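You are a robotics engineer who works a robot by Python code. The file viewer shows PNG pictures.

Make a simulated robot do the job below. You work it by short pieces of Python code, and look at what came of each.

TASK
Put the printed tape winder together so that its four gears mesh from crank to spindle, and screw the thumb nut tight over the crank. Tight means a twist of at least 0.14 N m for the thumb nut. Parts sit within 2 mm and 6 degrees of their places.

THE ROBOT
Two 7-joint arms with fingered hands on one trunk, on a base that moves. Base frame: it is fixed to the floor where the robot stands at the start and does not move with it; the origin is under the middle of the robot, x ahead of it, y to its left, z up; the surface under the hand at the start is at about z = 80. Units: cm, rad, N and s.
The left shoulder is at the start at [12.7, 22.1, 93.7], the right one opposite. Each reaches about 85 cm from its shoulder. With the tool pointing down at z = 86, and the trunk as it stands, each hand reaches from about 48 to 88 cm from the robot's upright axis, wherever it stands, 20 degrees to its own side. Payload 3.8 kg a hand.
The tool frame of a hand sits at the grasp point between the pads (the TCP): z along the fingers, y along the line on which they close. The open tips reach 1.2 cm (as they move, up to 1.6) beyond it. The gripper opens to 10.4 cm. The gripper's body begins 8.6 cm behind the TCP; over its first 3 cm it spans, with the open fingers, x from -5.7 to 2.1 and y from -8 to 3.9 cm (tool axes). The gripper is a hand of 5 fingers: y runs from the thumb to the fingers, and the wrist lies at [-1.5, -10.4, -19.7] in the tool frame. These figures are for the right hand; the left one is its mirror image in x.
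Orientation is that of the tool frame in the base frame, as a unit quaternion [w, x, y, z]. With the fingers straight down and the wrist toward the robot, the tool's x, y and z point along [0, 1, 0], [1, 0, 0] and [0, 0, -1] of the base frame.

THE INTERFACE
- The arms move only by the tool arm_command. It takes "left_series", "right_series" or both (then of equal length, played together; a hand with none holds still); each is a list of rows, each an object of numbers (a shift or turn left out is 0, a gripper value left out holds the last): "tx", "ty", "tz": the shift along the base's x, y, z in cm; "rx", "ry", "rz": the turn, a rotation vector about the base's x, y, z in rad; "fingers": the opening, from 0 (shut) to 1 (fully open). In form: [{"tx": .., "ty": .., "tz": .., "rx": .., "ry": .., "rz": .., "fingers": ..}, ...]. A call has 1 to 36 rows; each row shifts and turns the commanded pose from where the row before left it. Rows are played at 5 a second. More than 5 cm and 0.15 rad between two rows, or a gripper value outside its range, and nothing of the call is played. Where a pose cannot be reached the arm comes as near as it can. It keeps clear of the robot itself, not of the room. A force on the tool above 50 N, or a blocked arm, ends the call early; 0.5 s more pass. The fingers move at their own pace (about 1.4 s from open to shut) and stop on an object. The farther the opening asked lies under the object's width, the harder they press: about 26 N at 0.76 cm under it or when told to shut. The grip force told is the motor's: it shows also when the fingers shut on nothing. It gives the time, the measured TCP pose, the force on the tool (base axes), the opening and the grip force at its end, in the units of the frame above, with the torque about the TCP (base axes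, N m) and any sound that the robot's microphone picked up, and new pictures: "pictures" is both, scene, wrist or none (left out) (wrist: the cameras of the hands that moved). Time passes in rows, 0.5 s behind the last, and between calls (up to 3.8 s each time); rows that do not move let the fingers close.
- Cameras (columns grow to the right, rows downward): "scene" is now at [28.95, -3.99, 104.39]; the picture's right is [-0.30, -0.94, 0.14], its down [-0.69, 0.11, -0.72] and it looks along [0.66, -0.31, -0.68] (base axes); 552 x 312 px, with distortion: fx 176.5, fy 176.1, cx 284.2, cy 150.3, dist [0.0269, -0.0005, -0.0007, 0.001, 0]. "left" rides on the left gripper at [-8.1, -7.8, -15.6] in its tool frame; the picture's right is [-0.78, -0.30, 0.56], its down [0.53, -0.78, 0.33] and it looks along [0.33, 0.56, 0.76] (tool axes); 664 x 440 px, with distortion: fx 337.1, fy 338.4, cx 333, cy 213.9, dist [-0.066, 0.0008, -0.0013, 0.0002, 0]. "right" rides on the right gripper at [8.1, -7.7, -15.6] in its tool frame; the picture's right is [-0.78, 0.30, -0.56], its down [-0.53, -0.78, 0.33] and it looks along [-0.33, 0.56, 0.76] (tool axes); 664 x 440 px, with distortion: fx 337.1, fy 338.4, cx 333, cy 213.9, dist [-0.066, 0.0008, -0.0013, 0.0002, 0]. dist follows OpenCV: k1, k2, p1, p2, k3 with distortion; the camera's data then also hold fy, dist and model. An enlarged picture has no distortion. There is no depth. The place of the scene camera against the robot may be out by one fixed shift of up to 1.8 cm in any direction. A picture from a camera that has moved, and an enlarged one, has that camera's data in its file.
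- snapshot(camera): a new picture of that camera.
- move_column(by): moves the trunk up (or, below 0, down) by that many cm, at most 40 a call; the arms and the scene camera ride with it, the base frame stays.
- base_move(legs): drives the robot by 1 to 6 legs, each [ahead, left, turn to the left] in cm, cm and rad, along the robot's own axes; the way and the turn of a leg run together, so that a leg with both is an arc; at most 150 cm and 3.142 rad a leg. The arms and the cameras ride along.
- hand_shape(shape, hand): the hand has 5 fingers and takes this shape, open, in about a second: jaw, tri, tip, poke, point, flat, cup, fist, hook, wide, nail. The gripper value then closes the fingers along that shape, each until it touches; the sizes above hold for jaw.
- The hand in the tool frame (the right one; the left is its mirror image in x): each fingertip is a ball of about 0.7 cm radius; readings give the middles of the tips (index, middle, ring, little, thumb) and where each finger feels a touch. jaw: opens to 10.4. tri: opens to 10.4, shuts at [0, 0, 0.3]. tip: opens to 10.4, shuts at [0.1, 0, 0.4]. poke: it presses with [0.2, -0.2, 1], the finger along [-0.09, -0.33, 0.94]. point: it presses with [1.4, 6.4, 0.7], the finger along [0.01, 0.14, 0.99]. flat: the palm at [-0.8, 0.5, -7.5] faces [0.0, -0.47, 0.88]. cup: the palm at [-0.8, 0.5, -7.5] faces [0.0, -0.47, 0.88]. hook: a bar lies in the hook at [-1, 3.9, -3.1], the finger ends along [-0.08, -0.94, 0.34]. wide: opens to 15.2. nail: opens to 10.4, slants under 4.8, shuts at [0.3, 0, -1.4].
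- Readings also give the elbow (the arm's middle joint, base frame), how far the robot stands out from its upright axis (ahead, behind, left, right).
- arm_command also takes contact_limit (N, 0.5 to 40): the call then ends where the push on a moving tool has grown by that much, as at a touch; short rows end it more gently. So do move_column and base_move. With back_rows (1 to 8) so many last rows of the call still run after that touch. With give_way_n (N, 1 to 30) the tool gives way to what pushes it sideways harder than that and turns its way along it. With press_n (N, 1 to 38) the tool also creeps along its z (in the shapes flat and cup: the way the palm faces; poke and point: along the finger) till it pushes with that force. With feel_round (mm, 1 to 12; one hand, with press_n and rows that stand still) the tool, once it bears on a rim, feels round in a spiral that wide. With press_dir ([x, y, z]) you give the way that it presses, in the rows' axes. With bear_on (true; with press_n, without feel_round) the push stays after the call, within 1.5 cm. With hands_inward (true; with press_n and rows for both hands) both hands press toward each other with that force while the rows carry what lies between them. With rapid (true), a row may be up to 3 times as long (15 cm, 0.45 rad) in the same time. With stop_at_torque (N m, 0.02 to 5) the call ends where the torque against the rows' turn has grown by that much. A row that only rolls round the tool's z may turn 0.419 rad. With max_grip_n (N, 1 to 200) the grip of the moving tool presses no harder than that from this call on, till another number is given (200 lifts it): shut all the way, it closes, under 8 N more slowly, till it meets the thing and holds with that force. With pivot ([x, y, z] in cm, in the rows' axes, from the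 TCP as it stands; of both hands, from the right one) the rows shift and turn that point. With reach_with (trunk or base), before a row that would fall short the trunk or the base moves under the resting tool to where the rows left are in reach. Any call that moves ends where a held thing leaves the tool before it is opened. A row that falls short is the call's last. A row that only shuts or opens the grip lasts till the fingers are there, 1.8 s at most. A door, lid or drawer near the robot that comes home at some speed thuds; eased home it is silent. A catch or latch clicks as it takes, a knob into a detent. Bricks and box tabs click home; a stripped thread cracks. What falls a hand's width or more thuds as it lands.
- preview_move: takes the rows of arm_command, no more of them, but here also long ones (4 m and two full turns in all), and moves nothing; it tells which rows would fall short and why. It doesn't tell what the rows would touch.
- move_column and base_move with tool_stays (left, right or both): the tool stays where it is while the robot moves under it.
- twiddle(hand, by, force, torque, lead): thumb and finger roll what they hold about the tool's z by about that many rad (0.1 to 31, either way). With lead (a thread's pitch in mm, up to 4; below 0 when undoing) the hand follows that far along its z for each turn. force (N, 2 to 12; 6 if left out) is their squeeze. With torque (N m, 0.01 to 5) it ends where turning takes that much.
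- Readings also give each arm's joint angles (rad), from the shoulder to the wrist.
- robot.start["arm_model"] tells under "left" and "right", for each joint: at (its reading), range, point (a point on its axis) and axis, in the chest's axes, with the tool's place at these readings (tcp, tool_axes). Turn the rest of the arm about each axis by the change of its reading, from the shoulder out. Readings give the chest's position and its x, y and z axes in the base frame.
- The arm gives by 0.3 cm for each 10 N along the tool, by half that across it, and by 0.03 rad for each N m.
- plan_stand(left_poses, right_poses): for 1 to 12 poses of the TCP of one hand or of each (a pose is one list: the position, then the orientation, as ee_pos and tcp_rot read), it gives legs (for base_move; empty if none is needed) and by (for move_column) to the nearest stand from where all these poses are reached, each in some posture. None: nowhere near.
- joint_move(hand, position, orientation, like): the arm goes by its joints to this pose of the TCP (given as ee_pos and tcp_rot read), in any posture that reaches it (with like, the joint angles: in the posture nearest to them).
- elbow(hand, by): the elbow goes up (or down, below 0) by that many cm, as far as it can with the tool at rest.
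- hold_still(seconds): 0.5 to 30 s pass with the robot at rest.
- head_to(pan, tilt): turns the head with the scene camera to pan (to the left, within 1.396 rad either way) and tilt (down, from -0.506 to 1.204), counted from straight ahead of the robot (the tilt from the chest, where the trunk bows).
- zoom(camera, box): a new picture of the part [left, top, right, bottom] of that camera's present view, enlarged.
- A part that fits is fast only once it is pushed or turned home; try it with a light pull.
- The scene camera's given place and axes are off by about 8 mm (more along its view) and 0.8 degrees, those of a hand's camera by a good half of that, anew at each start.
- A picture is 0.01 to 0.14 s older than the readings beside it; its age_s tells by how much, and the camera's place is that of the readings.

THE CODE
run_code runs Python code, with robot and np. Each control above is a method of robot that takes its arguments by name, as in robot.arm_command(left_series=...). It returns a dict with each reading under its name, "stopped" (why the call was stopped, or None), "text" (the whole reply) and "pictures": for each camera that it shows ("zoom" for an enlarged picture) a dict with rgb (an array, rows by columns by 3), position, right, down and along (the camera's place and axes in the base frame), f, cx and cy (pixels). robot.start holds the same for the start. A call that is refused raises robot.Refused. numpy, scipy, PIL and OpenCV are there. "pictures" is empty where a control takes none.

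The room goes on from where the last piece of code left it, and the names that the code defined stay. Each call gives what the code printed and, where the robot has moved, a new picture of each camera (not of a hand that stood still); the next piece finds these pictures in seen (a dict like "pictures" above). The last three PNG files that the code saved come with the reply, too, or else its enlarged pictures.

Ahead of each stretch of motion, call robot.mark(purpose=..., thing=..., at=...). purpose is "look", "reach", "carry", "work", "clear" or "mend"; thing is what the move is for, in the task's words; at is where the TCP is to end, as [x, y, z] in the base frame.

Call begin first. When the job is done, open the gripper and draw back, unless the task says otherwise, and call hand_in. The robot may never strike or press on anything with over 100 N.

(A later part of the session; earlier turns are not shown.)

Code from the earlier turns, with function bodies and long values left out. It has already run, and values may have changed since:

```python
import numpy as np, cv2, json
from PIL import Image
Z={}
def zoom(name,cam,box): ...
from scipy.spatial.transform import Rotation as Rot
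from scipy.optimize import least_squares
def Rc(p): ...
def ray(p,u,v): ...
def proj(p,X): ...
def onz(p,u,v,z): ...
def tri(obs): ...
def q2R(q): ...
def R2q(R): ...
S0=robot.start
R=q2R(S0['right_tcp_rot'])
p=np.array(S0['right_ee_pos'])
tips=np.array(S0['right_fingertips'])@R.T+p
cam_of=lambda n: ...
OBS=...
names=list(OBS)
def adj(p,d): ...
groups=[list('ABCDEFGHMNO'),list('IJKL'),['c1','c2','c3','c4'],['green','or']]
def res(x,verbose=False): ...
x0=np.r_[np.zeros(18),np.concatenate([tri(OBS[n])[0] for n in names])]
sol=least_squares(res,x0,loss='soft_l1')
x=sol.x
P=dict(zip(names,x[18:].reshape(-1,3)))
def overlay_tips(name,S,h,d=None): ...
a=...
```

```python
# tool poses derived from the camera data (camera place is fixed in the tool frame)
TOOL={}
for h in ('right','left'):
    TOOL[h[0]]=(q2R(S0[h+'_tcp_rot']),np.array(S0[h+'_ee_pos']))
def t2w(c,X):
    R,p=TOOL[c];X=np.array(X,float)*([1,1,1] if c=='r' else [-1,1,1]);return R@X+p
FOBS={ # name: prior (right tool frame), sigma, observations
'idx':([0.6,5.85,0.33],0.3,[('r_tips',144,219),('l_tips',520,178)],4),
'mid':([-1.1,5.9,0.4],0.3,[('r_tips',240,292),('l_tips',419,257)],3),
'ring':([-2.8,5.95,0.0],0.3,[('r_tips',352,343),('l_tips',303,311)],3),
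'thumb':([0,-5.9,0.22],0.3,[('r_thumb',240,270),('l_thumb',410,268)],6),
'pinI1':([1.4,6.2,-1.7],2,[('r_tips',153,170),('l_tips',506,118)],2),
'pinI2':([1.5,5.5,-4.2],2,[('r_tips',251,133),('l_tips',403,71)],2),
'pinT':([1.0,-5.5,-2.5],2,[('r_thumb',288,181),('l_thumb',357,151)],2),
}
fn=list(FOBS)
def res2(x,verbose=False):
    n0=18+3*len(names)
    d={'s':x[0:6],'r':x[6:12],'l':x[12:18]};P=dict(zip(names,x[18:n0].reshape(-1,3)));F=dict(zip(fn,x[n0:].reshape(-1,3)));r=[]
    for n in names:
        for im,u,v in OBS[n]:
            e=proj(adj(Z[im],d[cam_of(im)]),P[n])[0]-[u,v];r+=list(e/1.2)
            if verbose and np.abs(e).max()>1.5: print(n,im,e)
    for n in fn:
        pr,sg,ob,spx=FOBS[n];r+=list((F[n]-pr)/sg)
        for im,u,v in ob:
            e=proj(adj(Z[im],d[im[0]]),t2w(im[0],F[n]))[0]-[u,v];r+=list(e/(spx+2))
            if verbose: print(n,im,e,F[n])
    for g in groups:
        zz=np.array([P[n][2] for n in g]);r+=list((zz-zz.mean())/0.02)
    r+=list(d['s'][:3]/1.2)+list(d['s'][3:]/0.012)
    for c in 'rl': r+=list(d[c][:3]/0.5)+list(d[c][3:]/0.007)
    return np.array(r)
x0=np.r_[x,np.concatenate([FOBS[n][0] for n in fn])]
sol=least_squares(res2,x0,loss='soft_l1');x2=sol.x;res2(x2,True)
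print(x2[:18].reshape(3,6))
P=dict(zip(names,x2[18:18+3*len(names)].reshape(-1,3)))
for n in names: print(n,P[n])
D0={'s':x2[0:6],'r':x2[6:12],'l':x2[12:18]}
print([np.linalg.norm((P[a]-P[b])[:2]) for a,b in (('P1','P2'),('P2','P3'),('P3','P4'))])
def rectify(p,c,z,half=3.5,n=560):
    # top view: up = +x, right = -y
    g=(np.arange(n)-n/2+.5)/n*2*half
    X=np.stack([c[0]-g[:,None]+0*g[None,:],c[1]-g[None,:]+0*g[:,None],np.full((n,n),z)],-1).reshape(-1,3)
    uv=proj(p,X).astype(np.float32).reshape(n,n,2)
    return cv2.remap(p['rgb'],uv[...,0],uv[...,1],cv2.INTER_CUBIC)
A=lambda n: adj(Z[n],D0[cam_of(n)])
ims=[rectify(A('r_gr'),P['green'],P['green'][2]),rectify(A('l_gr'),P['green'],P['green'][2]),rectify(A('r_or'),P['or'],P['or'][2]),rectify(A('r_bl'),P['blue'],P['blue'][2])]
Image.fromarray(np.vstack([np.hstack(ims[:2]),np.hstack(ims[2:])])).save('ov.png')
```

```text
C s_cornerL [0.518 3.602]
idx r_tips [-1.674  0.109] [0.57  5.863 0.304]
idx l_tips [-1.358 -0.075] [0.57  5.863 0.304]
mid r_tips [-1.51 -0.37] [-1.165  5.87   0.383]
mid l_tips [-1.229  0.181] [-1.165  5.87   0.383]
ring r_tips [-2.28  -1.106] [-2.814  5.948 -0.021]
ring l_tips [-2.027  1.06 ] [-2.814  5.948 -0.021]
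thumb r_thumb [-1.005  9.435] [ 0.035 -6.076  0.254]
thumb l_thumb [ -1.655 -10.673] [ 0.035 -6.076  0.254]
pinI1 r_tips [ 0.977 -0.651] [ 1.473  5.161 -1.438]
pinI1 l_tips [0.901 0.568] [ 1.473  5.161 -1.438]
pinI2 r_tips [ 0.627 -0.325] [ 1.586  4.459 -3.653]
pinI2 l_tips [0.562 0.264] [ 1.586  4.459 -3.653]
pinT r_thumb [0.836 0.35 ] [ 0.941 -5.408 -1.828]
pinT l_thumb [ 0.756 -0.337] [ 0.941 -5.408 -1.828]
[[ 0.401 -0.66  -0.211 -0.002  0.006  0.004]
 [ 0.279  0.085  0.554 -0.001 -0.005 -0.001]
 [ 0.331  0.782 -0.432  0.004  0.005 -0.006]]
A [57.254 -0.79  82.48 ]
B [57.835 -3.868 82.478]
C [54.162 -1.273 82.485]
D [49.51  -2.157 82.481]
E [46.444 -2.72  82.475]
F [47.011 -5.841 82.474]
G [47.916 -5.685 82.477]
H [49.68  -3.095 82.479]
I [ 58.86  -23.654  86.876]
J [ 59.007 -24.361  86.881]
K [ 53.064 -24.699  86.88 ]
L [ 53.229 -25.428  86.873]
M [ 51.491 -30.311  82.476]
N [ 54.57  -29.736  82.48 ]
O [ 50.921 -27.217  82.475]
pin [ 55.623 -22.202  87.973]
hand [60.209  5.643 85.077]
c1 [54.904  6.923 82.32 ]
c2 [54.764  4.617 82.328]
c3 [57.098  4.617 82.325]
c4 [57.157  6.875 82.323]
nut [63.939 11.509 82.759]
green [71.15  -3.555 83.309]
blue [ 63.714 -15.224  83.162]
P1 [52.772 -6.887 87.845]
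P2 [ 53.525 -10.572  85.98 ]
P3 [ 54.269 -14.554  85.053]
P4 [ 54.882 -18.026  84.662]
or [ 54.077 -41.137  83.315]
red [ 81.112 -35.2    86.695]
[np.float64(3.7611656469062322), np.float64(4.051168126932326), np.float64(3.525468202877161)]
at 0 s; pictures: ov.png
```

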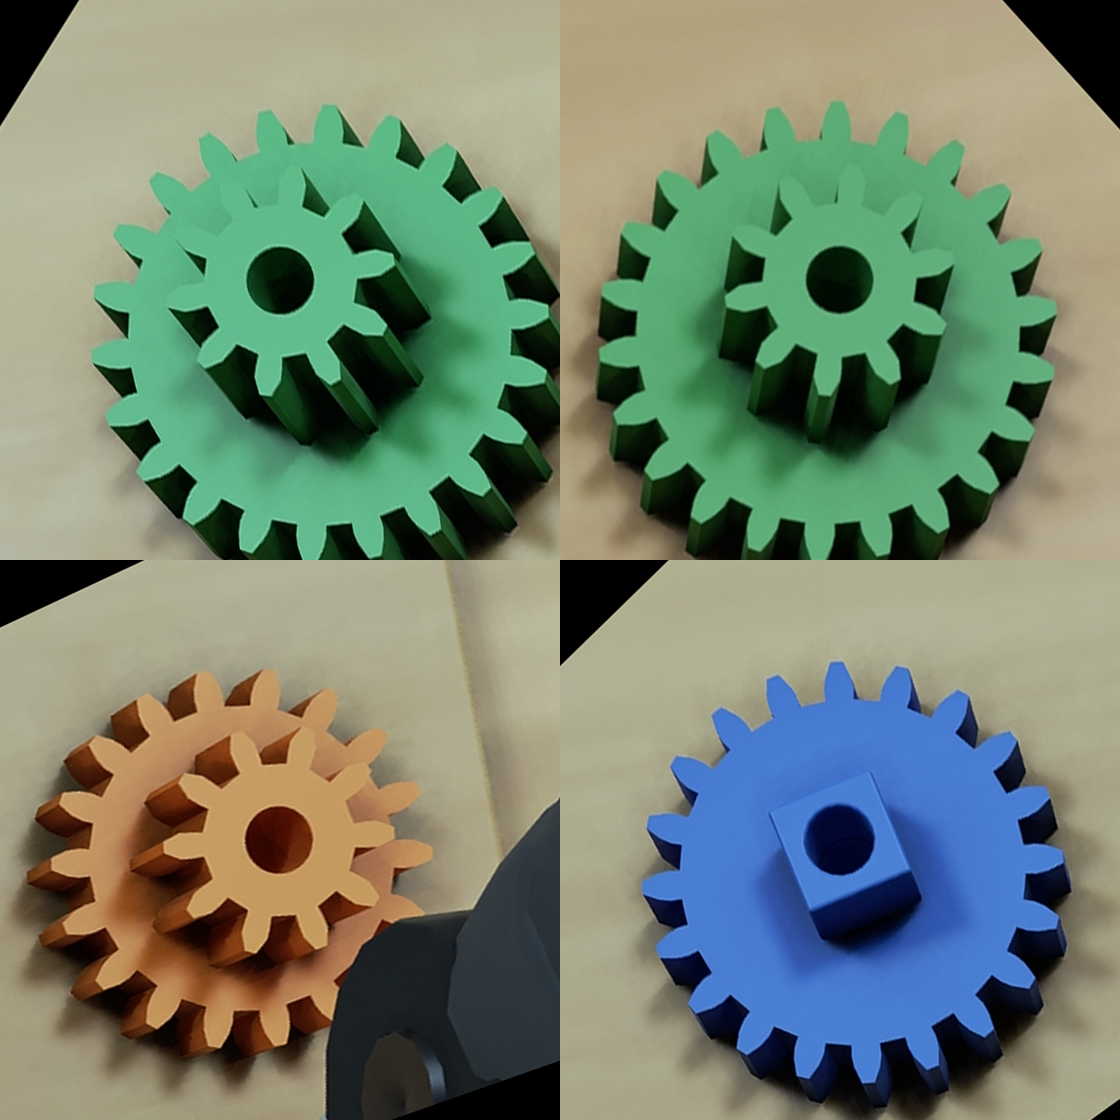

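```python
from scipy.ndimage import map_coordinates, gaussian_filter
from scipy.optimize import minimize
MOD=0.25
def gear_outline(N,ra_add=0.2,rf_sub=0.29,step=0.04):
    rp=N*MOD/2; rf=rp-rf_sub; ra=rp+ra_add
    prof=[(np.sqrt(rf**2-0.15**2),0.15),(rp-0.13,0.168),(rp+0.02,0.145),(ra,0.06)]
    pts=[]
    for k in range(N):
        a=2*np.pi*k/N;c,s=np.cos(a),np.sin(a)
        loc=[(r,-w) for r,w in prof]+[(r,w) for r,w in prof[::-1]]
        pts+=[(r*c-w*s,r*s+w*c) for r,w in loc]
    return np.array(pts)
def resample(poly,step=0.04,closed=True):
    Q=np.vstack([poly,poly[:1]]) if closed else poly;pts=[];tn=[]
    for a,b in zip(Q[:-1],Q[1:]):
        L=np.linalg.norm(b-a);n=max(1,int(round(L/step)))
        for i in range(n): pts.append(a+(b-a)*(i+.5)/n);tn.append((b-a)/L)
    return np.array(pts),np.array(tn)
def circle(r,n=48): 
    a=np.arange(n)*2*np.pi/n;return np.c_[r*np.cos(a),r*np.sin(a)]
def square(w): return np.array([[1,1],[-1,1],[-1,-1],[1,-1]])*w/2.
def lift(poly,z,step=0.04,ph=0):
    c,s=np.cos(ph),np.sin(ph)
    p,t=resample(poly@np.array([[c,s],[-s,c]]),step);return np.c_[p,np.full(len(p),z)],np.c_[t,np.zeros(len(p))]
GC={}
def grads(name,sig):
    if (name,sig) not in GC:
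        lab=cv2.cvtColor(Z[name]['rgb'],cv2.COLOR_RGB2LAB).astype(np.float32)
        gx=np.stack([gaussian_filter(lab[...,i],sig,order=(0,1)) for i in range(3)]);gy=np.stack([gaussian_filter(lab[...,i],sig,order=(1,0)) for i in range(3)])
        GC[(name,sig)]=(gx*sig,gy*sig)
    return GC[(name,sig)]
def edge_score(name,p,X,T,sig,sat=6.):
    gx,gy=grads(name,sig);uv=proj(p,X);t=proj(p,X+0.01*T)-uv;t/=np.linalg.norm(t,axis=1)[:,None]+1e-9
    co=[uv[:,1],uv[:,0]];g=0
    for i in range(3):
        g=g+(map_coordinates(gx[i],co,order=1)*-t[:,1]+map_coordinates(gy[i],co,order=1)*t[:,0])**2
    g=np.sqrt(g);return np.sum(g/(g+sat))
def draw(name,p,X,col=(255,0,0),im=None,up=2):
    if im is None: im=cv2.resize(Z[name]['rgb'],None,fx=up,fy=up,interpolation=cv2.INTER_CUBIC)
    for u,v in proj(p,X):
        if abs(u)<5000 and abs(v)<5000: cv2.circle(im,(int(round((u+.5)*up-.5)),int(round((v+.5)*up-.5))),1,col,-1)
    return im
def Rz(a): return Rot.from_rotvec([0,0,a]).as_matrix()
def nm(f,x0,steps,it=2):
    x0=np.array(x0,float)
    for k in range(it):
        sim=np.vstack([x0,x0+np.diag(steps)])
        r=minimize(f,x0,method='Nelder-Mead',options=dict(initial_simplex=sim,xatol=2e-4,fatol=1e-2,maxfev=1500));x0=r.x
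    return x0,r.fun
def fit_layer(name,p,poly_list,c0,N,free_z=False):
    X,T=[np.vstack(a) for a in zip(*[lift(pl,0) for pl in poly_list])]
    best=None
    for ph in np.arange(0,2*np.pi/N,2*np.pi/N/12):
        s=edge_score(name,p,X@Rz(ph).T+c0,T@Rz(ph).T,3)
        if best is None or s>best[0]: best=(s,ph)
    x=np.array([c0[0],c0[1],best[1],1.0])
    for sig in (3,1.5):
        f=lambda x:-edge_score(name,p,x[3]*X@Rz(x[2]).T+[x[0],x[1],c0[2]],T@Rz(x[2]).T,sig)
        x,fv=nm(f,x,[.03,.03,.02,.01])
    return x,-fv/len(X),x[3]*X@Rz(x[2]).T+[x[0],x[1],c0[2]]
ims=[]
for name,key,N in (('r_gr','green',22),('l_gr','green',22),('r_or','or',18),('r_bl','blue',20)):
    p=A(name)
    if key!='blue': xa,sa,Xa=fit_layer(name,p,[gear_outline(10),circle(.425)],P[key],10)
    else: xa,sa,Xa=fit_layer(name,p,[square(1.38),circle(.425)],P[key],4)
    bb=[]
    for dz in (0.7,0.8,0.9,1.0):
        xb,sb,Xb=fit_layer(name,p,[gear_outline(N)],np.array([xa[0],xa[1],P[key][2]-dz]),N);bb.append((np.hypot(*(xb[:2]-xa[:2])),dz,xb,sb,Xb))
    bb.sort(key=lambda t:t[0])
    print(name,xa,np.degrees(xa[2]),round(sa,2),[(round(b[0],3),b[1]) for b in bb],bb[0][2],np.degrees(bb[0][2][2]),round(bb[0][3],2))
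    ims.append(draw(name,p,np.vstack([Xa,bb[0][4]]),up=1))
Image.fromarray(np.vstack([np.hstack(ims[:2]),np.hstack(ims[2:])])).save('ov.png')
```

```text
r_gr [71.14  -3.559  0.5    0.997] 28.66094572464412 0.74 [(np.float64(0.001), 1.0), (np.float64(0.082), 0.9), (np.float64(0.165), 0.8), (np.float64(0.248), 0.7)] [71.142 -3.559  0.243  1.002] 13.90957287582856 0.79
l_gr [71.148 -3.55   0.501  1.001] 28.68794886340149 0.75 [(np.float64(0.005), 1.0), (np.float64(0.062), 0.9), (np.float64(0.129), 0.8), (np.float64(0.195), 0.7)] [71.153 -3.547  0.244  1.006] 14.007516806370846 0.78
r_or [ 54.076 -41.125   0.378   1.   ] 21.64563852962057 0.8 [(np.float64(0.002), 1.0), (np.float64(0.052), 0.9), (np.float64(0.104), 0.8), (np.float64(0.156), 0.7)] [ 54.078 -41.124   0.204   1.001] 11.664687773242619 0.74
r_bl [ 63.702 -15.223   0.392   0.971] 22.471922880460006 0.72 [(np.float64(0.01), 0.8), (np.float64(0.042), 0.9), (np.float64(0.061), 0.7), (np.float64(0.093), 1.0)] [ 63.692 -15.225   0.075   1.002] 4.308564393533736 0.82
at 0 s; pictures: ov.png
```

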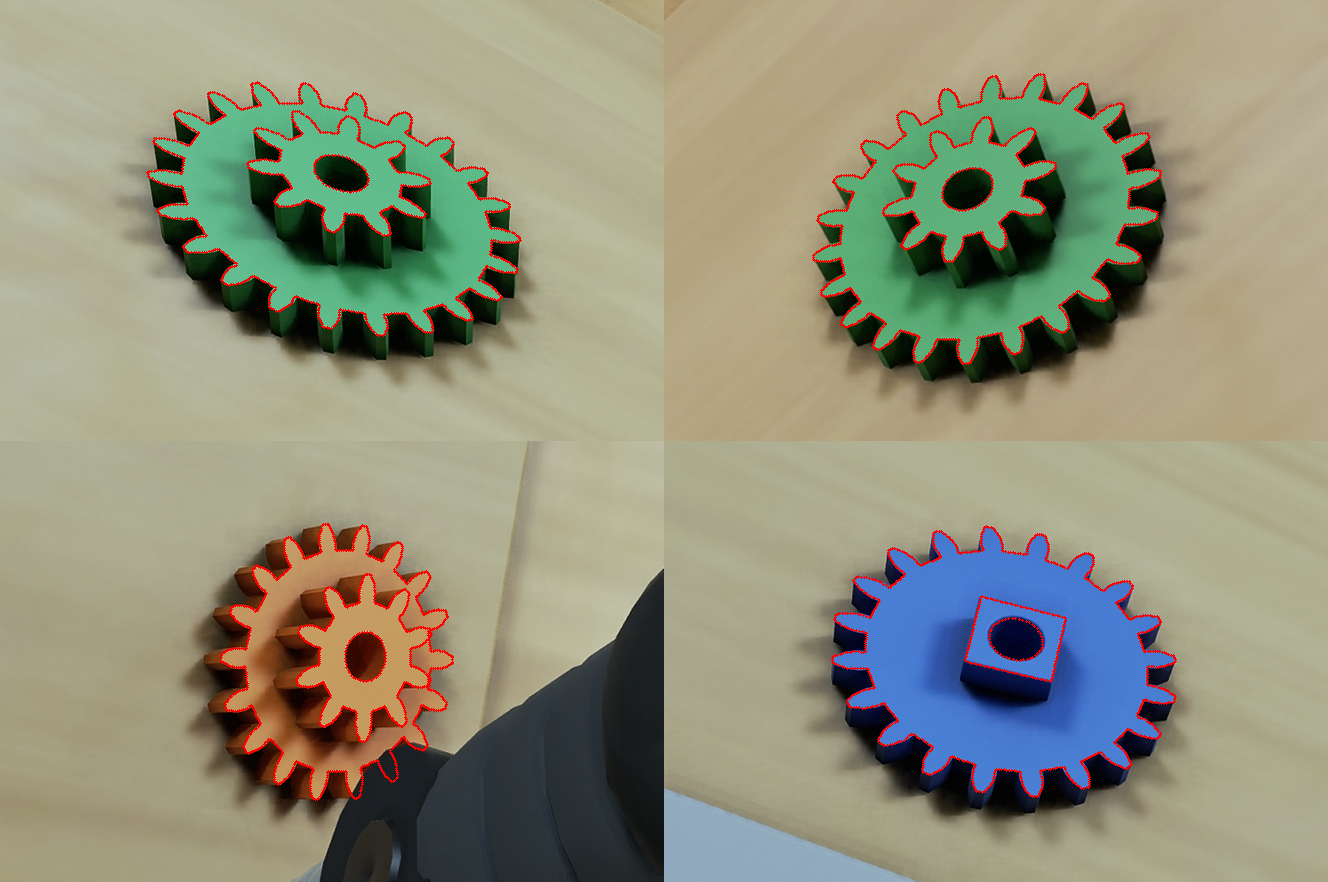

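```python
def zat(p,u,v,xy):
    o,d=ray(p,u,v);t=((np.array(xy[:2])-o[:2])@d[:2])/(d[:2]@d[:2]);return (o+t*d)[2]
def bestz(name,p,poly,c,zs,ph=0,half=None):
    out=[]
    for z in zs:
        X,T=lift(poly,z,0.02,ph);X=X+[c[0],c[1],0]
        if half:
            v=(np.array(p['position'])[:2]-c[:2]);v/=np.linalg.norm(v);m=((X[:,:2]-c[:2])@v)>0;X,T=X[m],T[m]
        out.append(edge_score(name,p,X,T,1.2)/len(X))
    return np.array(out)
t=onz(A('r_gr'),381,335,82.31);print('green bottom',zat(A('r_gr'),381,359,t))
t=onz(A('l_gr'),303,361,82.31);print('green bottom',zat(A('l_gr'),311,382,t))
t=onz(A('r_bl'),366,355,82.36);print('blue bottom',zat(A('r_bl'),367,372,t))
def rings(name,c,spec,im=None,up=2,col=(255,0,0),p=None):
    X=np.vstack([lift(circle(r),z,0.06)[0]+[c[0],c[1],0] for r,z in spec]);return draw(name,p or A(name),X,col,im,up)
im=rings('s_posts',P['P1'],[(.3,87.8),(.4,86.6),(.4,84.8),(.7,84.8),(.7,82.6)])
im=rings('s_posts',P['P2'],[(.4,85.9),(.4,83.9),(.7,83.9),(.7,82.6)],im)
im=rings('s_posts',P['P3'],[(.4,84.95),(.4,83.0),(.7,83.0),(.7,82.6)],im)
im=rings('s_posts',P['P4'],[(.4,84.55),(.4,82.6)],im)
Image.fromarray(im).save('ov.png')
im=rings('r_red',P['red'],[(.3,86.6),(.7,85.6),(.7,83.4),(1.6,81.6),(1.6,81.8),(1.45,82.8)],col=(0,255,255))
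im2=rings('s_red',P['red'],[(.3,86.6),(.7,85.6),(.7,83.4),(1.6,81.6),(1.6,81.8),(1.45,82.8)],col=(0,255,255))
Image.fromarray(im).save('ov2.png');Image.fromarray(im2).save('ov3.png')
```

```text
green bottom 81.5418436506848
green bottom 81.50628339361968
blue bottom 81.6402030994444
at 0 s; pictures: ov.png, ov2.png, ov3.png
```

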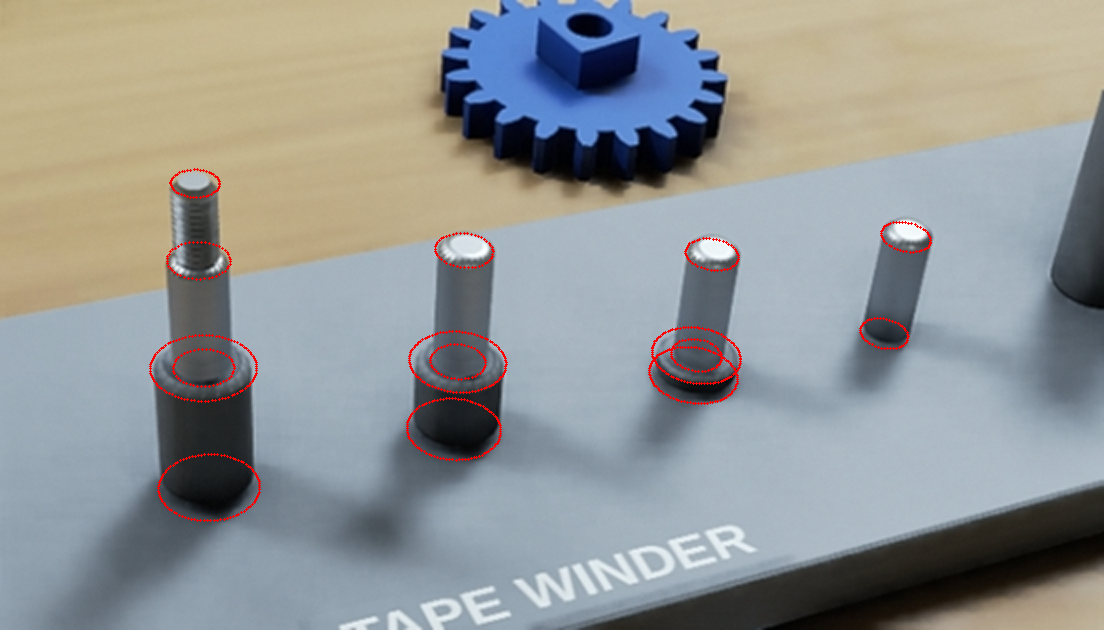

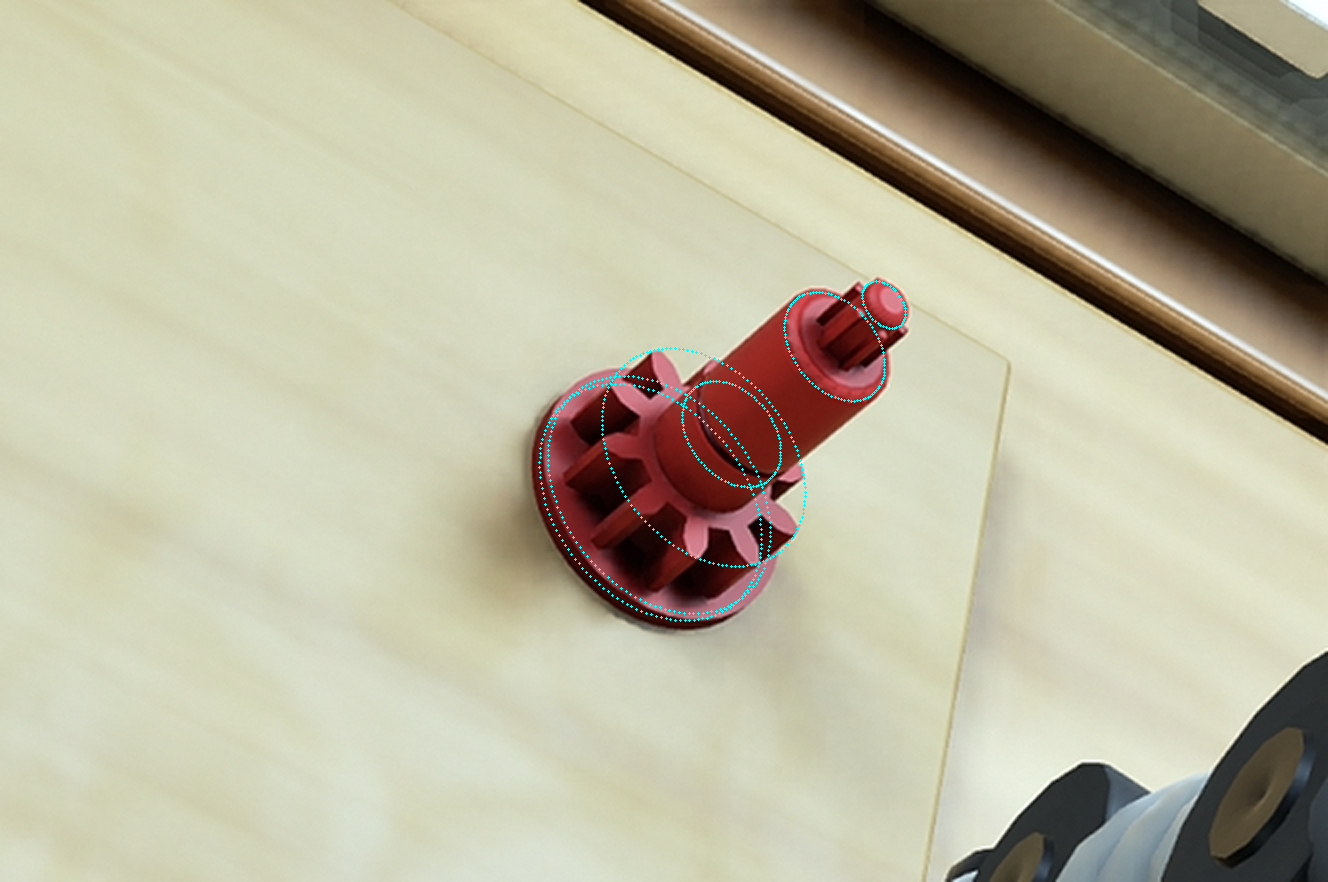

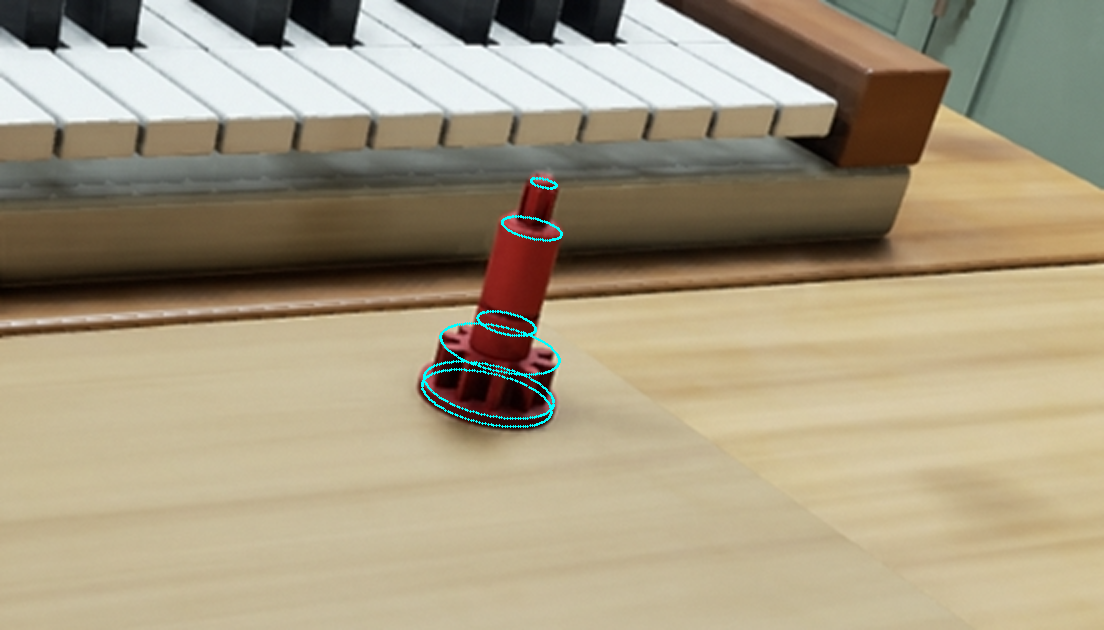

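```python
RD=np.array([[0,1,0],[1,0,0],[0,0,-1.]]).T
def Rt(yaw_deg): return Rz(np.radians(yaw_deg))@RD
def row(dp,dr=(0,0,0),f=None):
    r=dict(tx=float(dp[0]),ty=float(dp[1]),tz=float(dp[2]),rx=float(dr[0]),ry=float(dr[1]),rz=float(dr[2]))
    if f is not None: r['fingers']=float(f)
    return r
CMD={'right':[np.array(S0['right_ee_pos']),RD.copy()],'left':[np.array(S0['left_ee_pos']),RD.copy()]}
def preview(h,wps):
    p,R=CMD[h];rows=[]
    for q,yaw in wps:
        R2=Rt(yaw) if np.isscalar(yaw) else yaw
        rows.append(row(np.array(q)-p,Rot.from_matrix(R2@R.T).as_rotvec()));p,R=np.array(q,float),R2
    return robot.preview_move(**{h+'_series':rows})['text']
for yaw in (0,20,40):
    print(yaw,'red',preview('right',[([81.1,-35.2,92],yaw),([81.1,-35.2,84],yaw)]))
for yaw in (-10,11,35,60):
    print(yaw,'posts',preview('right',[([54.9,-18,92],yaw),([54.9,-18,85],yaw),([54.1,-41,92],yaw),([54.1,-41,83],yaw),([54.3,-14.5,90],yaw),([54.3,-14.5,84.7],yaw),([71.1,-3.5,90],yaw),([71.1,-3.5,83.3],yaw),([53.5,-10.5,89],yaw),([52.8,-6.9,91],yaw),([52.8,-6.9,85.5],yaw)]))
for yaw in (-80,-50,-20,11,40):
    print(yaw,'left',preview('left',[([56,5.8,90],yaw),([56,5.8,82.5],yaw),([52.8,-6.9,91],yaw),([52.8,-6.9,86],yaw),([64,11.5,90],yaw),([64,11.5,82.5],yaw)]))
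```

```text
0 red right hand would fall short: row 1, 2 (row 1: joint 7 at its end (1 is at the shoulder); short by 3.9 cm and 0.0 rad; another posture of the arm reaches the last pose; with reach_with the robot looks for a place from which the rows are in reach)
right fingertips at the last pose, as now bent (base frame): [[86.8, -34.6, 83.7], [86.9, -36.3, 83.6], [86.9, -38.0, 84.0], [86.7, -39.5, 85.9], [75.1, -35.2, 83.8]]
20 red right hand would fall short: row 1, 2 (row 1: joint 7 at its end (1 is at the shoulder); short by 14.0 cm and 0.157 rad; the last pose is in reach with the trunk moved by -5.0 cm; with reach_with the robot looks for a place from which the rows are in reach)
right fingertips at the last pose, as now bent (base frame): [[86.3, -32.6, 83.7], [86.9, -34.2, 83.6], [87.5, -35.8, 84.0], [87.9, -37.3, 85.9], [75.5, -37.2, 83.8]]
40 red right hand would fall short: row 1, 2 (row 1: joint 7 at its end (1 is at the shoulder); short by 19.0 cm and 0.419 rad; no clear posture reaches the last pose from here; it does with the base 10.0 cm ahead and 0.0 to the left; it does with the tool turned by [-0.052, -0.524, 0.0] rad about the base axes; with reach_with the robot looks for a place from which the rows are in reach)
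right fingertips at the last pose, as now bent (base frame): [[85.1, -31.0, 83.7], [86.3, -32.2, 83.6], [87.3, -33.5, 84.0], [88.2, -34.8, 85.9], [76.5, -39.0, 83.8]]
-10 posts every row is in reach
right fingertips at the last pose, as now bent (base frame): [[58.5, -7.3, 85.2], [58.3, -9.0, 85.1], [58.1, -10.7, 85.5], [57.6, -12.1, 87.4], [46.9, -5.9, 85.3]]
11 posts every row is in reach
right fingertips at the last pose, as now bent (base frame): [[58.3, -5.2, 85.2], [58.7, -6.8, 85.1], [59.1, -8.5, 85.5], [59.1, -10.0, 87.4], [46.9, -8.0, 85.3]]
35 posts right hand would fall short: row 3, 4, 5 (row 3: joint 7 at its end (1 is at the shoulder); short by 16.9 cm and 0.017 rad; another posture of the arm reaches the last pose; with reach_with the robot looks for a place from which the rows are in reach)
right fingertips at the last pose, as now bent (base frame): [[57.1, -3.1, 85.2], [58.2, -4.4, 85.1], [59.2, -5.8, 85.5], [59.9, -7.1, 87.4], [47.9, -10.3, 85.3]]
60 posts right hand would fall short: row 1, 2, 3, 4, 5, 6, 7, 8, 9, 10, 11 (row 1: joint 7 at its end (1 is at the shoulder); short by 6.6 cm and 0.367 rad; another posture of the arm reaches the last pose; with reach_with the robot looks for a place from which the rows are in reach)
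right fingertips at the last pose, as now bent (base frame): [[55.1, -1.6, 85.2], [56.6, -2.3, 85.1], [58.1, -3.2, 85.5], [59.3, -4.1, 87.4], [49.8, -12.0, 85.3]]
-80 left every row is in reach
left fingertips at the last pose, as now bent (base frame): [[64.4, 5.7, 82.2], [66.1, 5.9, 82.1], [67.8, 6.1, 82.5], [69.2, 6.7, 84.4], [62.9, 17.4, 82.3]]
-50 left every row is in reach
left fingertips at the last pose, as now bent (base frame): [[67.2, 6.7, 82.2], [68.6, 7.7, 82.1], [70.0, 8.7, 82.5], [70.9, 9.9, 84.4], [60.2, 16.1, 82.3]]
-20 left every row is in reach
left fingertips at the last pose, as now bent (base frame): [[69.2, 9.0, 82.2], [69.9, 10.6, 82.1], [70.5, 12.1, 82.5], [70.8, 13.6, 84.4], [58.4, 13.6, 82.3]]
11 left every row is in reach
left fingertips at the last pose, as now bent (base frame): [[69.8, 12.1, 82.2], [69.5, 13.7, 82.1], [69.3, 15.4, 82.5], [68.7, 16.9, 84.4], [58.2, 10.4, 82.3]]
40 left every row is in reach
left fingertips at the last pose, as now bent (base frame): [[68.8, 14.8, 82.2], [67.8, 16.2, 82.1], [66.7, 17.5, 82.5], [65.5, 18.5, 84.4], [59.4, 7.7, 82.3]]
at 0 s; pictures: scene
```

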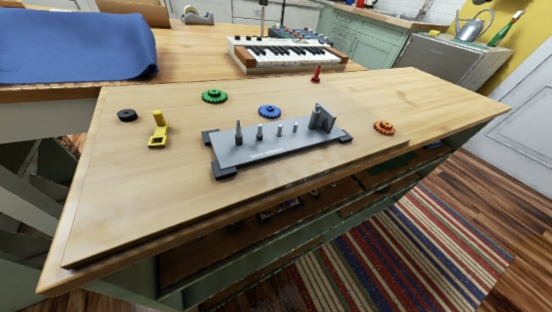

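```python
for yaw in (-10,-20,-30,-40):
    print(yaw,'red',preview('right',[([79,-35,93],yaw),([81.1,-35.2,89],yaw),([81.1,-35.2,84],yaw),([81.1,-35.2,90],yaw),([56,-19,93],11),([54.9,-18,85],11)]).split('\n')[0])
for yaw in (-40,-20,0,11,20):
    print(yaw,'or',preview('right',[([54.9,-18,92],11),([54.1,-41,92],yaw),([54.1,-41,83],yaw)]).split('\n')[0])
for yaw in (-20,0,11,20,30,40):
    print(yaw,'p4',preview('right',[([54.9,-18,92],yaw),([54.9,-18,85],yaw),([54.3,-14.5,84.7],yaw),([53.5,-10.5,85.7],yaw),([52.8,-6.9,85.5],yaw)]).split('\n')[0])
# keyboard position
zoom('r_key','right',[290,70,450,180]); zoom('s_key','scene',[280,35,370,90])
```

```text
-10 red every row is in reach
-20 red every row is in reach
-30 red every row is in reach
-40 red every row is in reach
-40 or every row is in reach
-20 or every row is in reach
0 or every row is in reach
11 or every row is in reach
20 or right hand would fall short: row 2, 3 (row 2: joint 7 at its end (1 is at the shoulder); short by 4.5 cm and 0.035 rad; another posture of the arm reaches the last pose; with reach_with the robot looks for a place from which the rows are in reach)
-20 p4 every row is in reach
0 p4 every row is in reach
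11 p4 every row is in reach
20 p4 every row is in reach
30 p4 every row is in reach
40 p4 every row is in reach
at 0 s; pictures: scene, r_key.png, s_key.png
```

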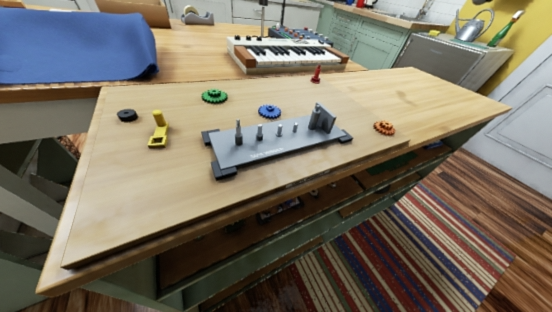

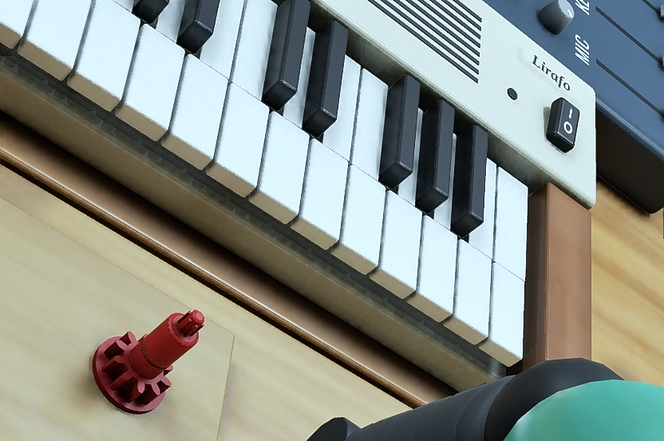

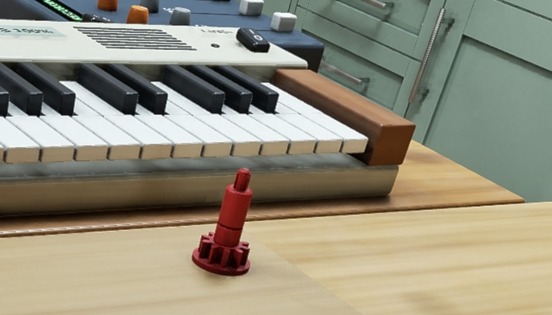

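```python
Xk=np.mean([0]);
o1,d1=ray(A('r_key'),522,359);o2,d2=ray(A('s_key'),367,139)
M1=np.eye(3)-np.outer(d1,d1);M2=np.eye(3)-np.outer(d2,d2);print('key corner',np.linalg.solve(M1+M2,M1@o1+M2@o2))
FING={'right':1.0,'left':1.0}
LAST={}
def path_rows(h,wps,speed=3.2,rspeed=0.11,fing=None,round_cm=3.0,frange=(0.0,0.8),ease=3):
    """rows through waypoints [(pos,R or yaw)], corners rounded, eased at both ends"""
    p0,R0=CMD[h];Ps=[np.array(p0,float)];Rs=[R0]
    for q,y in wps:
        Ps.append(np.array(q,float));Rs.append(Rs[-1] if y is None else (Rt(y) if np.isscalar(y) else y))
    rv=[Rot.from_matrix(R@R0.T).as_rotvec() for R in Rs]
    W=np.c_[np.array(Ps),np.array(rv)*speed/rspeed]
    pts=[W[0]]
    for i in range(1,len(W)-1):
        a,b=W[i-1]-W[i],W[i+1]-W[i];la,lb=np.linalg.norm(a),np.linalg.norm(b);r=min(round_cm,la*.45,lb*.45)
        for t in np.linspace(0,1,9): pts.append(W[i]+(1-t)**2*a/la*r+t*t*b/lb*r)
    pts.append(W[-1]);pts=np.array(pts)
    seg=np.maximum(np.linalg.norm(np.diff(pts[:,:3],axis=0),axis=1),np.linalg.norm(np.diff(pts[:,3:],axis=0),axis=1));s=np.r_[0,np.cumsum(seg)]
    n=1
    while True:
        w=np.minimum(1,np.minimum(np.arange(1,n+1),np.arange(n,0,-1))/ease)
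        if w.sum()*speed>=s[-1]: break
        n+=1
    ss=np.cumsum(w)/w.sum()*s[-1];rows=[];pp,RR=Ps[0],R0
    for k,si in enumerate(ss):
        v=np.array([np.interp(si,s,pts[:,j]) for j in range(6)]);Rk=Rot.from_rotvec(v[3:]*rspeed/speed).as_matrix()@R0
        f=None
        if fing is not None and (k+1)/n>=frange[0]: f=fing
        rows.append(row(v[:3]-pp,Rot.from_matrix(Rk@RR.T).as_rotvec(),f));pp,RR=v[:3],Rk
    return rows,Ps[-1],Rs[-1]
def yaw_of(R): return np.degrees(np.arctan2(R[1,1],R[0,1]))
def show(r,h):
    LAST[h]=r
    R=q2R(r[h+'_tcp_rot'])
    print('t',r['clock'],'stopped',r['stopped'],'| pos',r[h+'_ee_pos'],'cmd',CMD[h][0],'yaw %.1f/%.1f'%(yaw_of(R),yaw_of(CMD[h][1])),'z',R[:,2],'F',r[h+'_wrist_force'],'T',r[h+'_ft_torque'],'w',r[h+'_gripper_width'],'grip',r[h+'_grip_force'])
    print('   tips',r[h+'_fingertips'],'q',r[h+'_joint angles'],{k:v for k,v in r.items() if 'touch' in k or 'sound' in k or 'feel' in k or 'mean' in k})
def go(h,wps,hold=0,kw={},**k):
    rows,p,R=path_rows(h,wps,**k);rows+=[row([0,0,0])]*hold
    r=robot.arm_command(**{h+'_series':rows},**kw)
    CMD[h]=[p,R] if not r['stopped'] else [np.array(r[h+'_ee_pos']),R]
    show(r,h);return r
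robot.mark(purpose='reach',thing='red spindle gear',at=[81.1,-35.2,84.1])
r=robot.hand_shape(shape='tri',hand='right');show(r,'right')
r=go('right',[([74,-34,97],-15),([80.6,-35.0,91.0],-20)],fing=0.45,round_cm=5)
print(r['text'])
```

```text
key corner [ 95.338 -52.664  84.294]
t 0.9 stopped None | pos [52.6, -31.29, 105.32] cmd [ 52.6  -31.28 105.31] yaw 0.2/0.0 z [-0.001  0.001 -1.   ] F [-0.7, -0.7, 0.6] T [0.04, -0.01, 0.01] w 10.2 grip 0.0
   tips [[0.85, 5.76, 0.25], [-0.93, 5.95, 0.47], [-2.53, -0.73, -5.06], [-3.63, -0.95, -5.62], [0.0, -5.86, 0.27]] q [2.136, 1.038, -0.714, 1.754, -1.763, 2.011, -2.578] {}
t 4.0 stopped None | pos [80.55, -35.02, 91.14] cmd [ 80.6 -35.   91. ] yaw -20.0/-20.0 z [ 0.001 -0.004 -1.   ] F [0.7, 0.3, -0.5] T [-0.03, 0.01, 0.01] w 4.69 grip 0.0
   tips [[0.91, 3.07, 0.34], [-0.85, 3.0, 0.38], [-2.49, -0.68, -5.56], [-3.59, -0.82, -6.12], [0.0, -3.24, 0.21]] q [2.168, 0.482, -1.183, 0.618, -2.15, 1.368, -2.716] {}
clock: 4.0
left_ee_pos: [55.21, 9.06, 103.32]
left_tcp_rot: [0.0, 0.707, 0.707, 0.0]
left_wrist_force: [0.6, 0.9, 0.5]
left_ft_torque: [-0.01, 0.04, 0.0]
left_gripper_width: 10.4
left_grip_force: 0.0
left_shape: jaw
left_fingertips: [[-0.54, 5.75, 0.3], [1.06, 5.83, 0.42], [2.8, 6.0, 0.01], [4.24, 5.64, -1.92], [-0.03, -5.83, 0.19]]
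left_joint angles: [2.238, 0.524, -0.944, 1.721, 1.253, -2.011, 1.014]
left_elbow: [37.82, 34.78, 101.78]
right_ee_pos: [80.55, -35.02, 91.14]
right_tcp_rot: [0.002, 0.819, 0.574, -0.001]
right_wrist_force: [0.7, 0.3, -0.5]
right_ft_torque: [-0.03, 0.01, 0.01]
right_gripper_width: 4.69
right_grip_force: 0.0
right_shape: tri
right_fingertips: [[0.91, 3.07, 0.34], [-0.85, 3.0, 0.38], [-2.49, -0.68, -5.56], [-3.59, -0.82, -6.12], [0.0, -3.24, 0.21]]
right_joint angles: [2.168, 0.482, -1.183, 0.618, -2.15, 1.368, -2.716]
right_elbow: [39.34, -33.14, 99.38]
right joints allow a turn about the tool's z of: [0.349, -0.175]
trunk travel left (down, up): [-5.0, 40.6]
robot x, y, heading: [0.02, 0.27, 0.0]
stands out: [86.6, 31.7, 42.4, 41.7]
chest position: [9.15, -0.16, 95.26]
chest axes: [[0.9094, 0.0, -0.4159], [0.0, 1.0, 0.0001], [0.4159, -0.0001, 0.9094]]
head pan, tilt: [-0.339, 0.353]
at 4 s; pictures: scene, right
```

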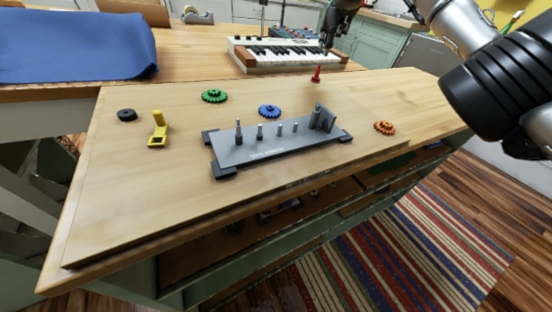

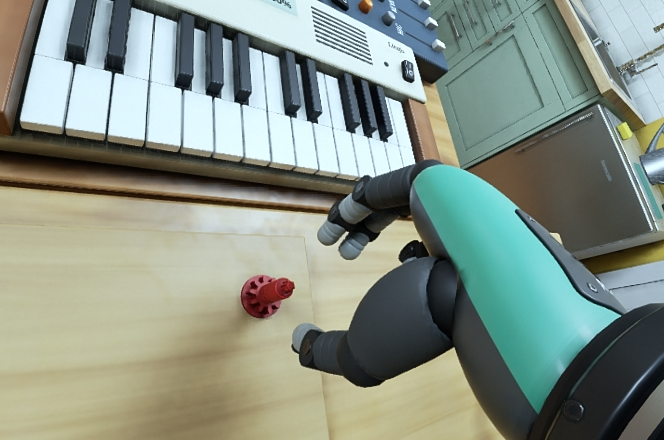

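```python
ST={}  # robot readings that belong to each picture
for n in Z: ST[n]=S0
_zoom=zoom
def zoom(name,cam,box):
    p=_zoom(name,cam,box);ST[name]=LAST['any'];return p
LAST['any']=LAST['right']
_show=show
def show(r,h): LAST['any']=r;_show(r,h)
zoom('r1_red','right',[225,255,335,365]);zoom('r1_tips','right',[295,195,395,265]);zoom('s1_tips','scene',[280,25,360,90])
for n in ('r1_red','r_red'):
    R=q2R(ST[n]['right_tcp_rot']);p=np.array(ST[n]['right_ee_pos']);print(R.T@(Z[n]['position']-p),(R.T@Rc(Z[n])).T.ravel())
print(Z['s1_tips']['position'],Z['s1_tips']['along'],Z['s_red']['position'],Z['s_red']['along'])
```

```text
[  8.126  -7.864 -15.509] [-0.777  0.294 -0.557 -0.533 -0.778  0.332 -0.336  0.555  0.761]
[  8.284  -7.809 -15.547] [-0.776  0.292 -0.559 -0.532 -0.779  0.331 -0.339  0.554  0.76 ]
[ 28.97  -3.99 104.34] [ 0.661 -0.311 -0.683] [ 28.95  -3.99 104.39] [ 0.661 -0.311 -0.682]
at 4 s; pictures: r1_red.png, r1_tips.png, s1_tips.png
```

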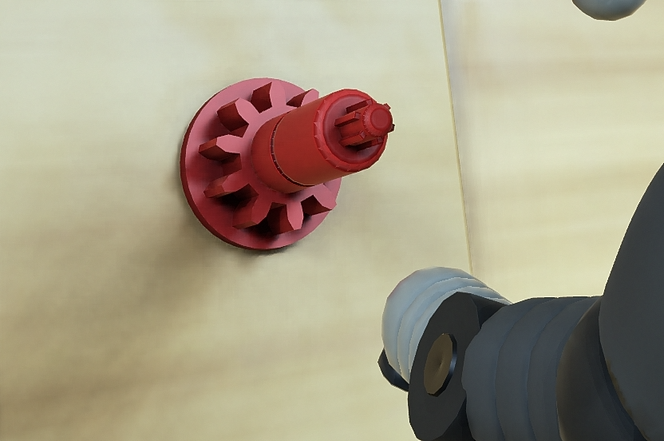

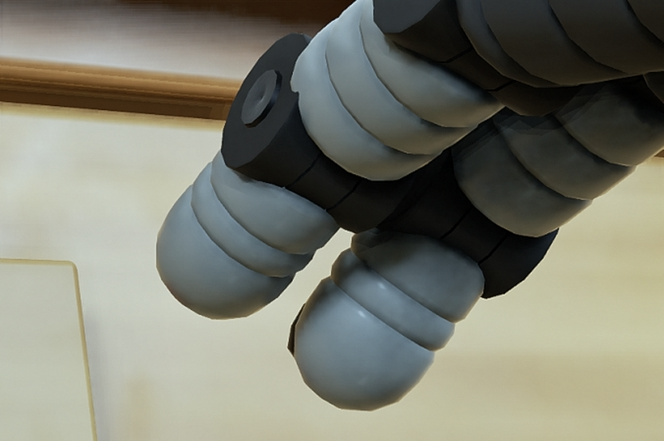

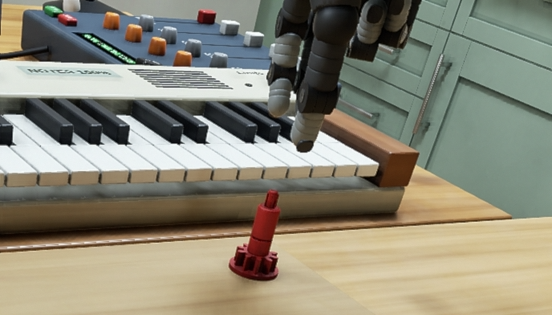

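```python
zoom('r1_key','right',[280,45,440,190]);zoom('r1_thumb','right',[265,310,365,380]);zoom('r1_red2','right',[225,264,325,330])
```

```text
at 4 s; pictures: r1_key.png, r1_thumb.png, r1_red2.png
```

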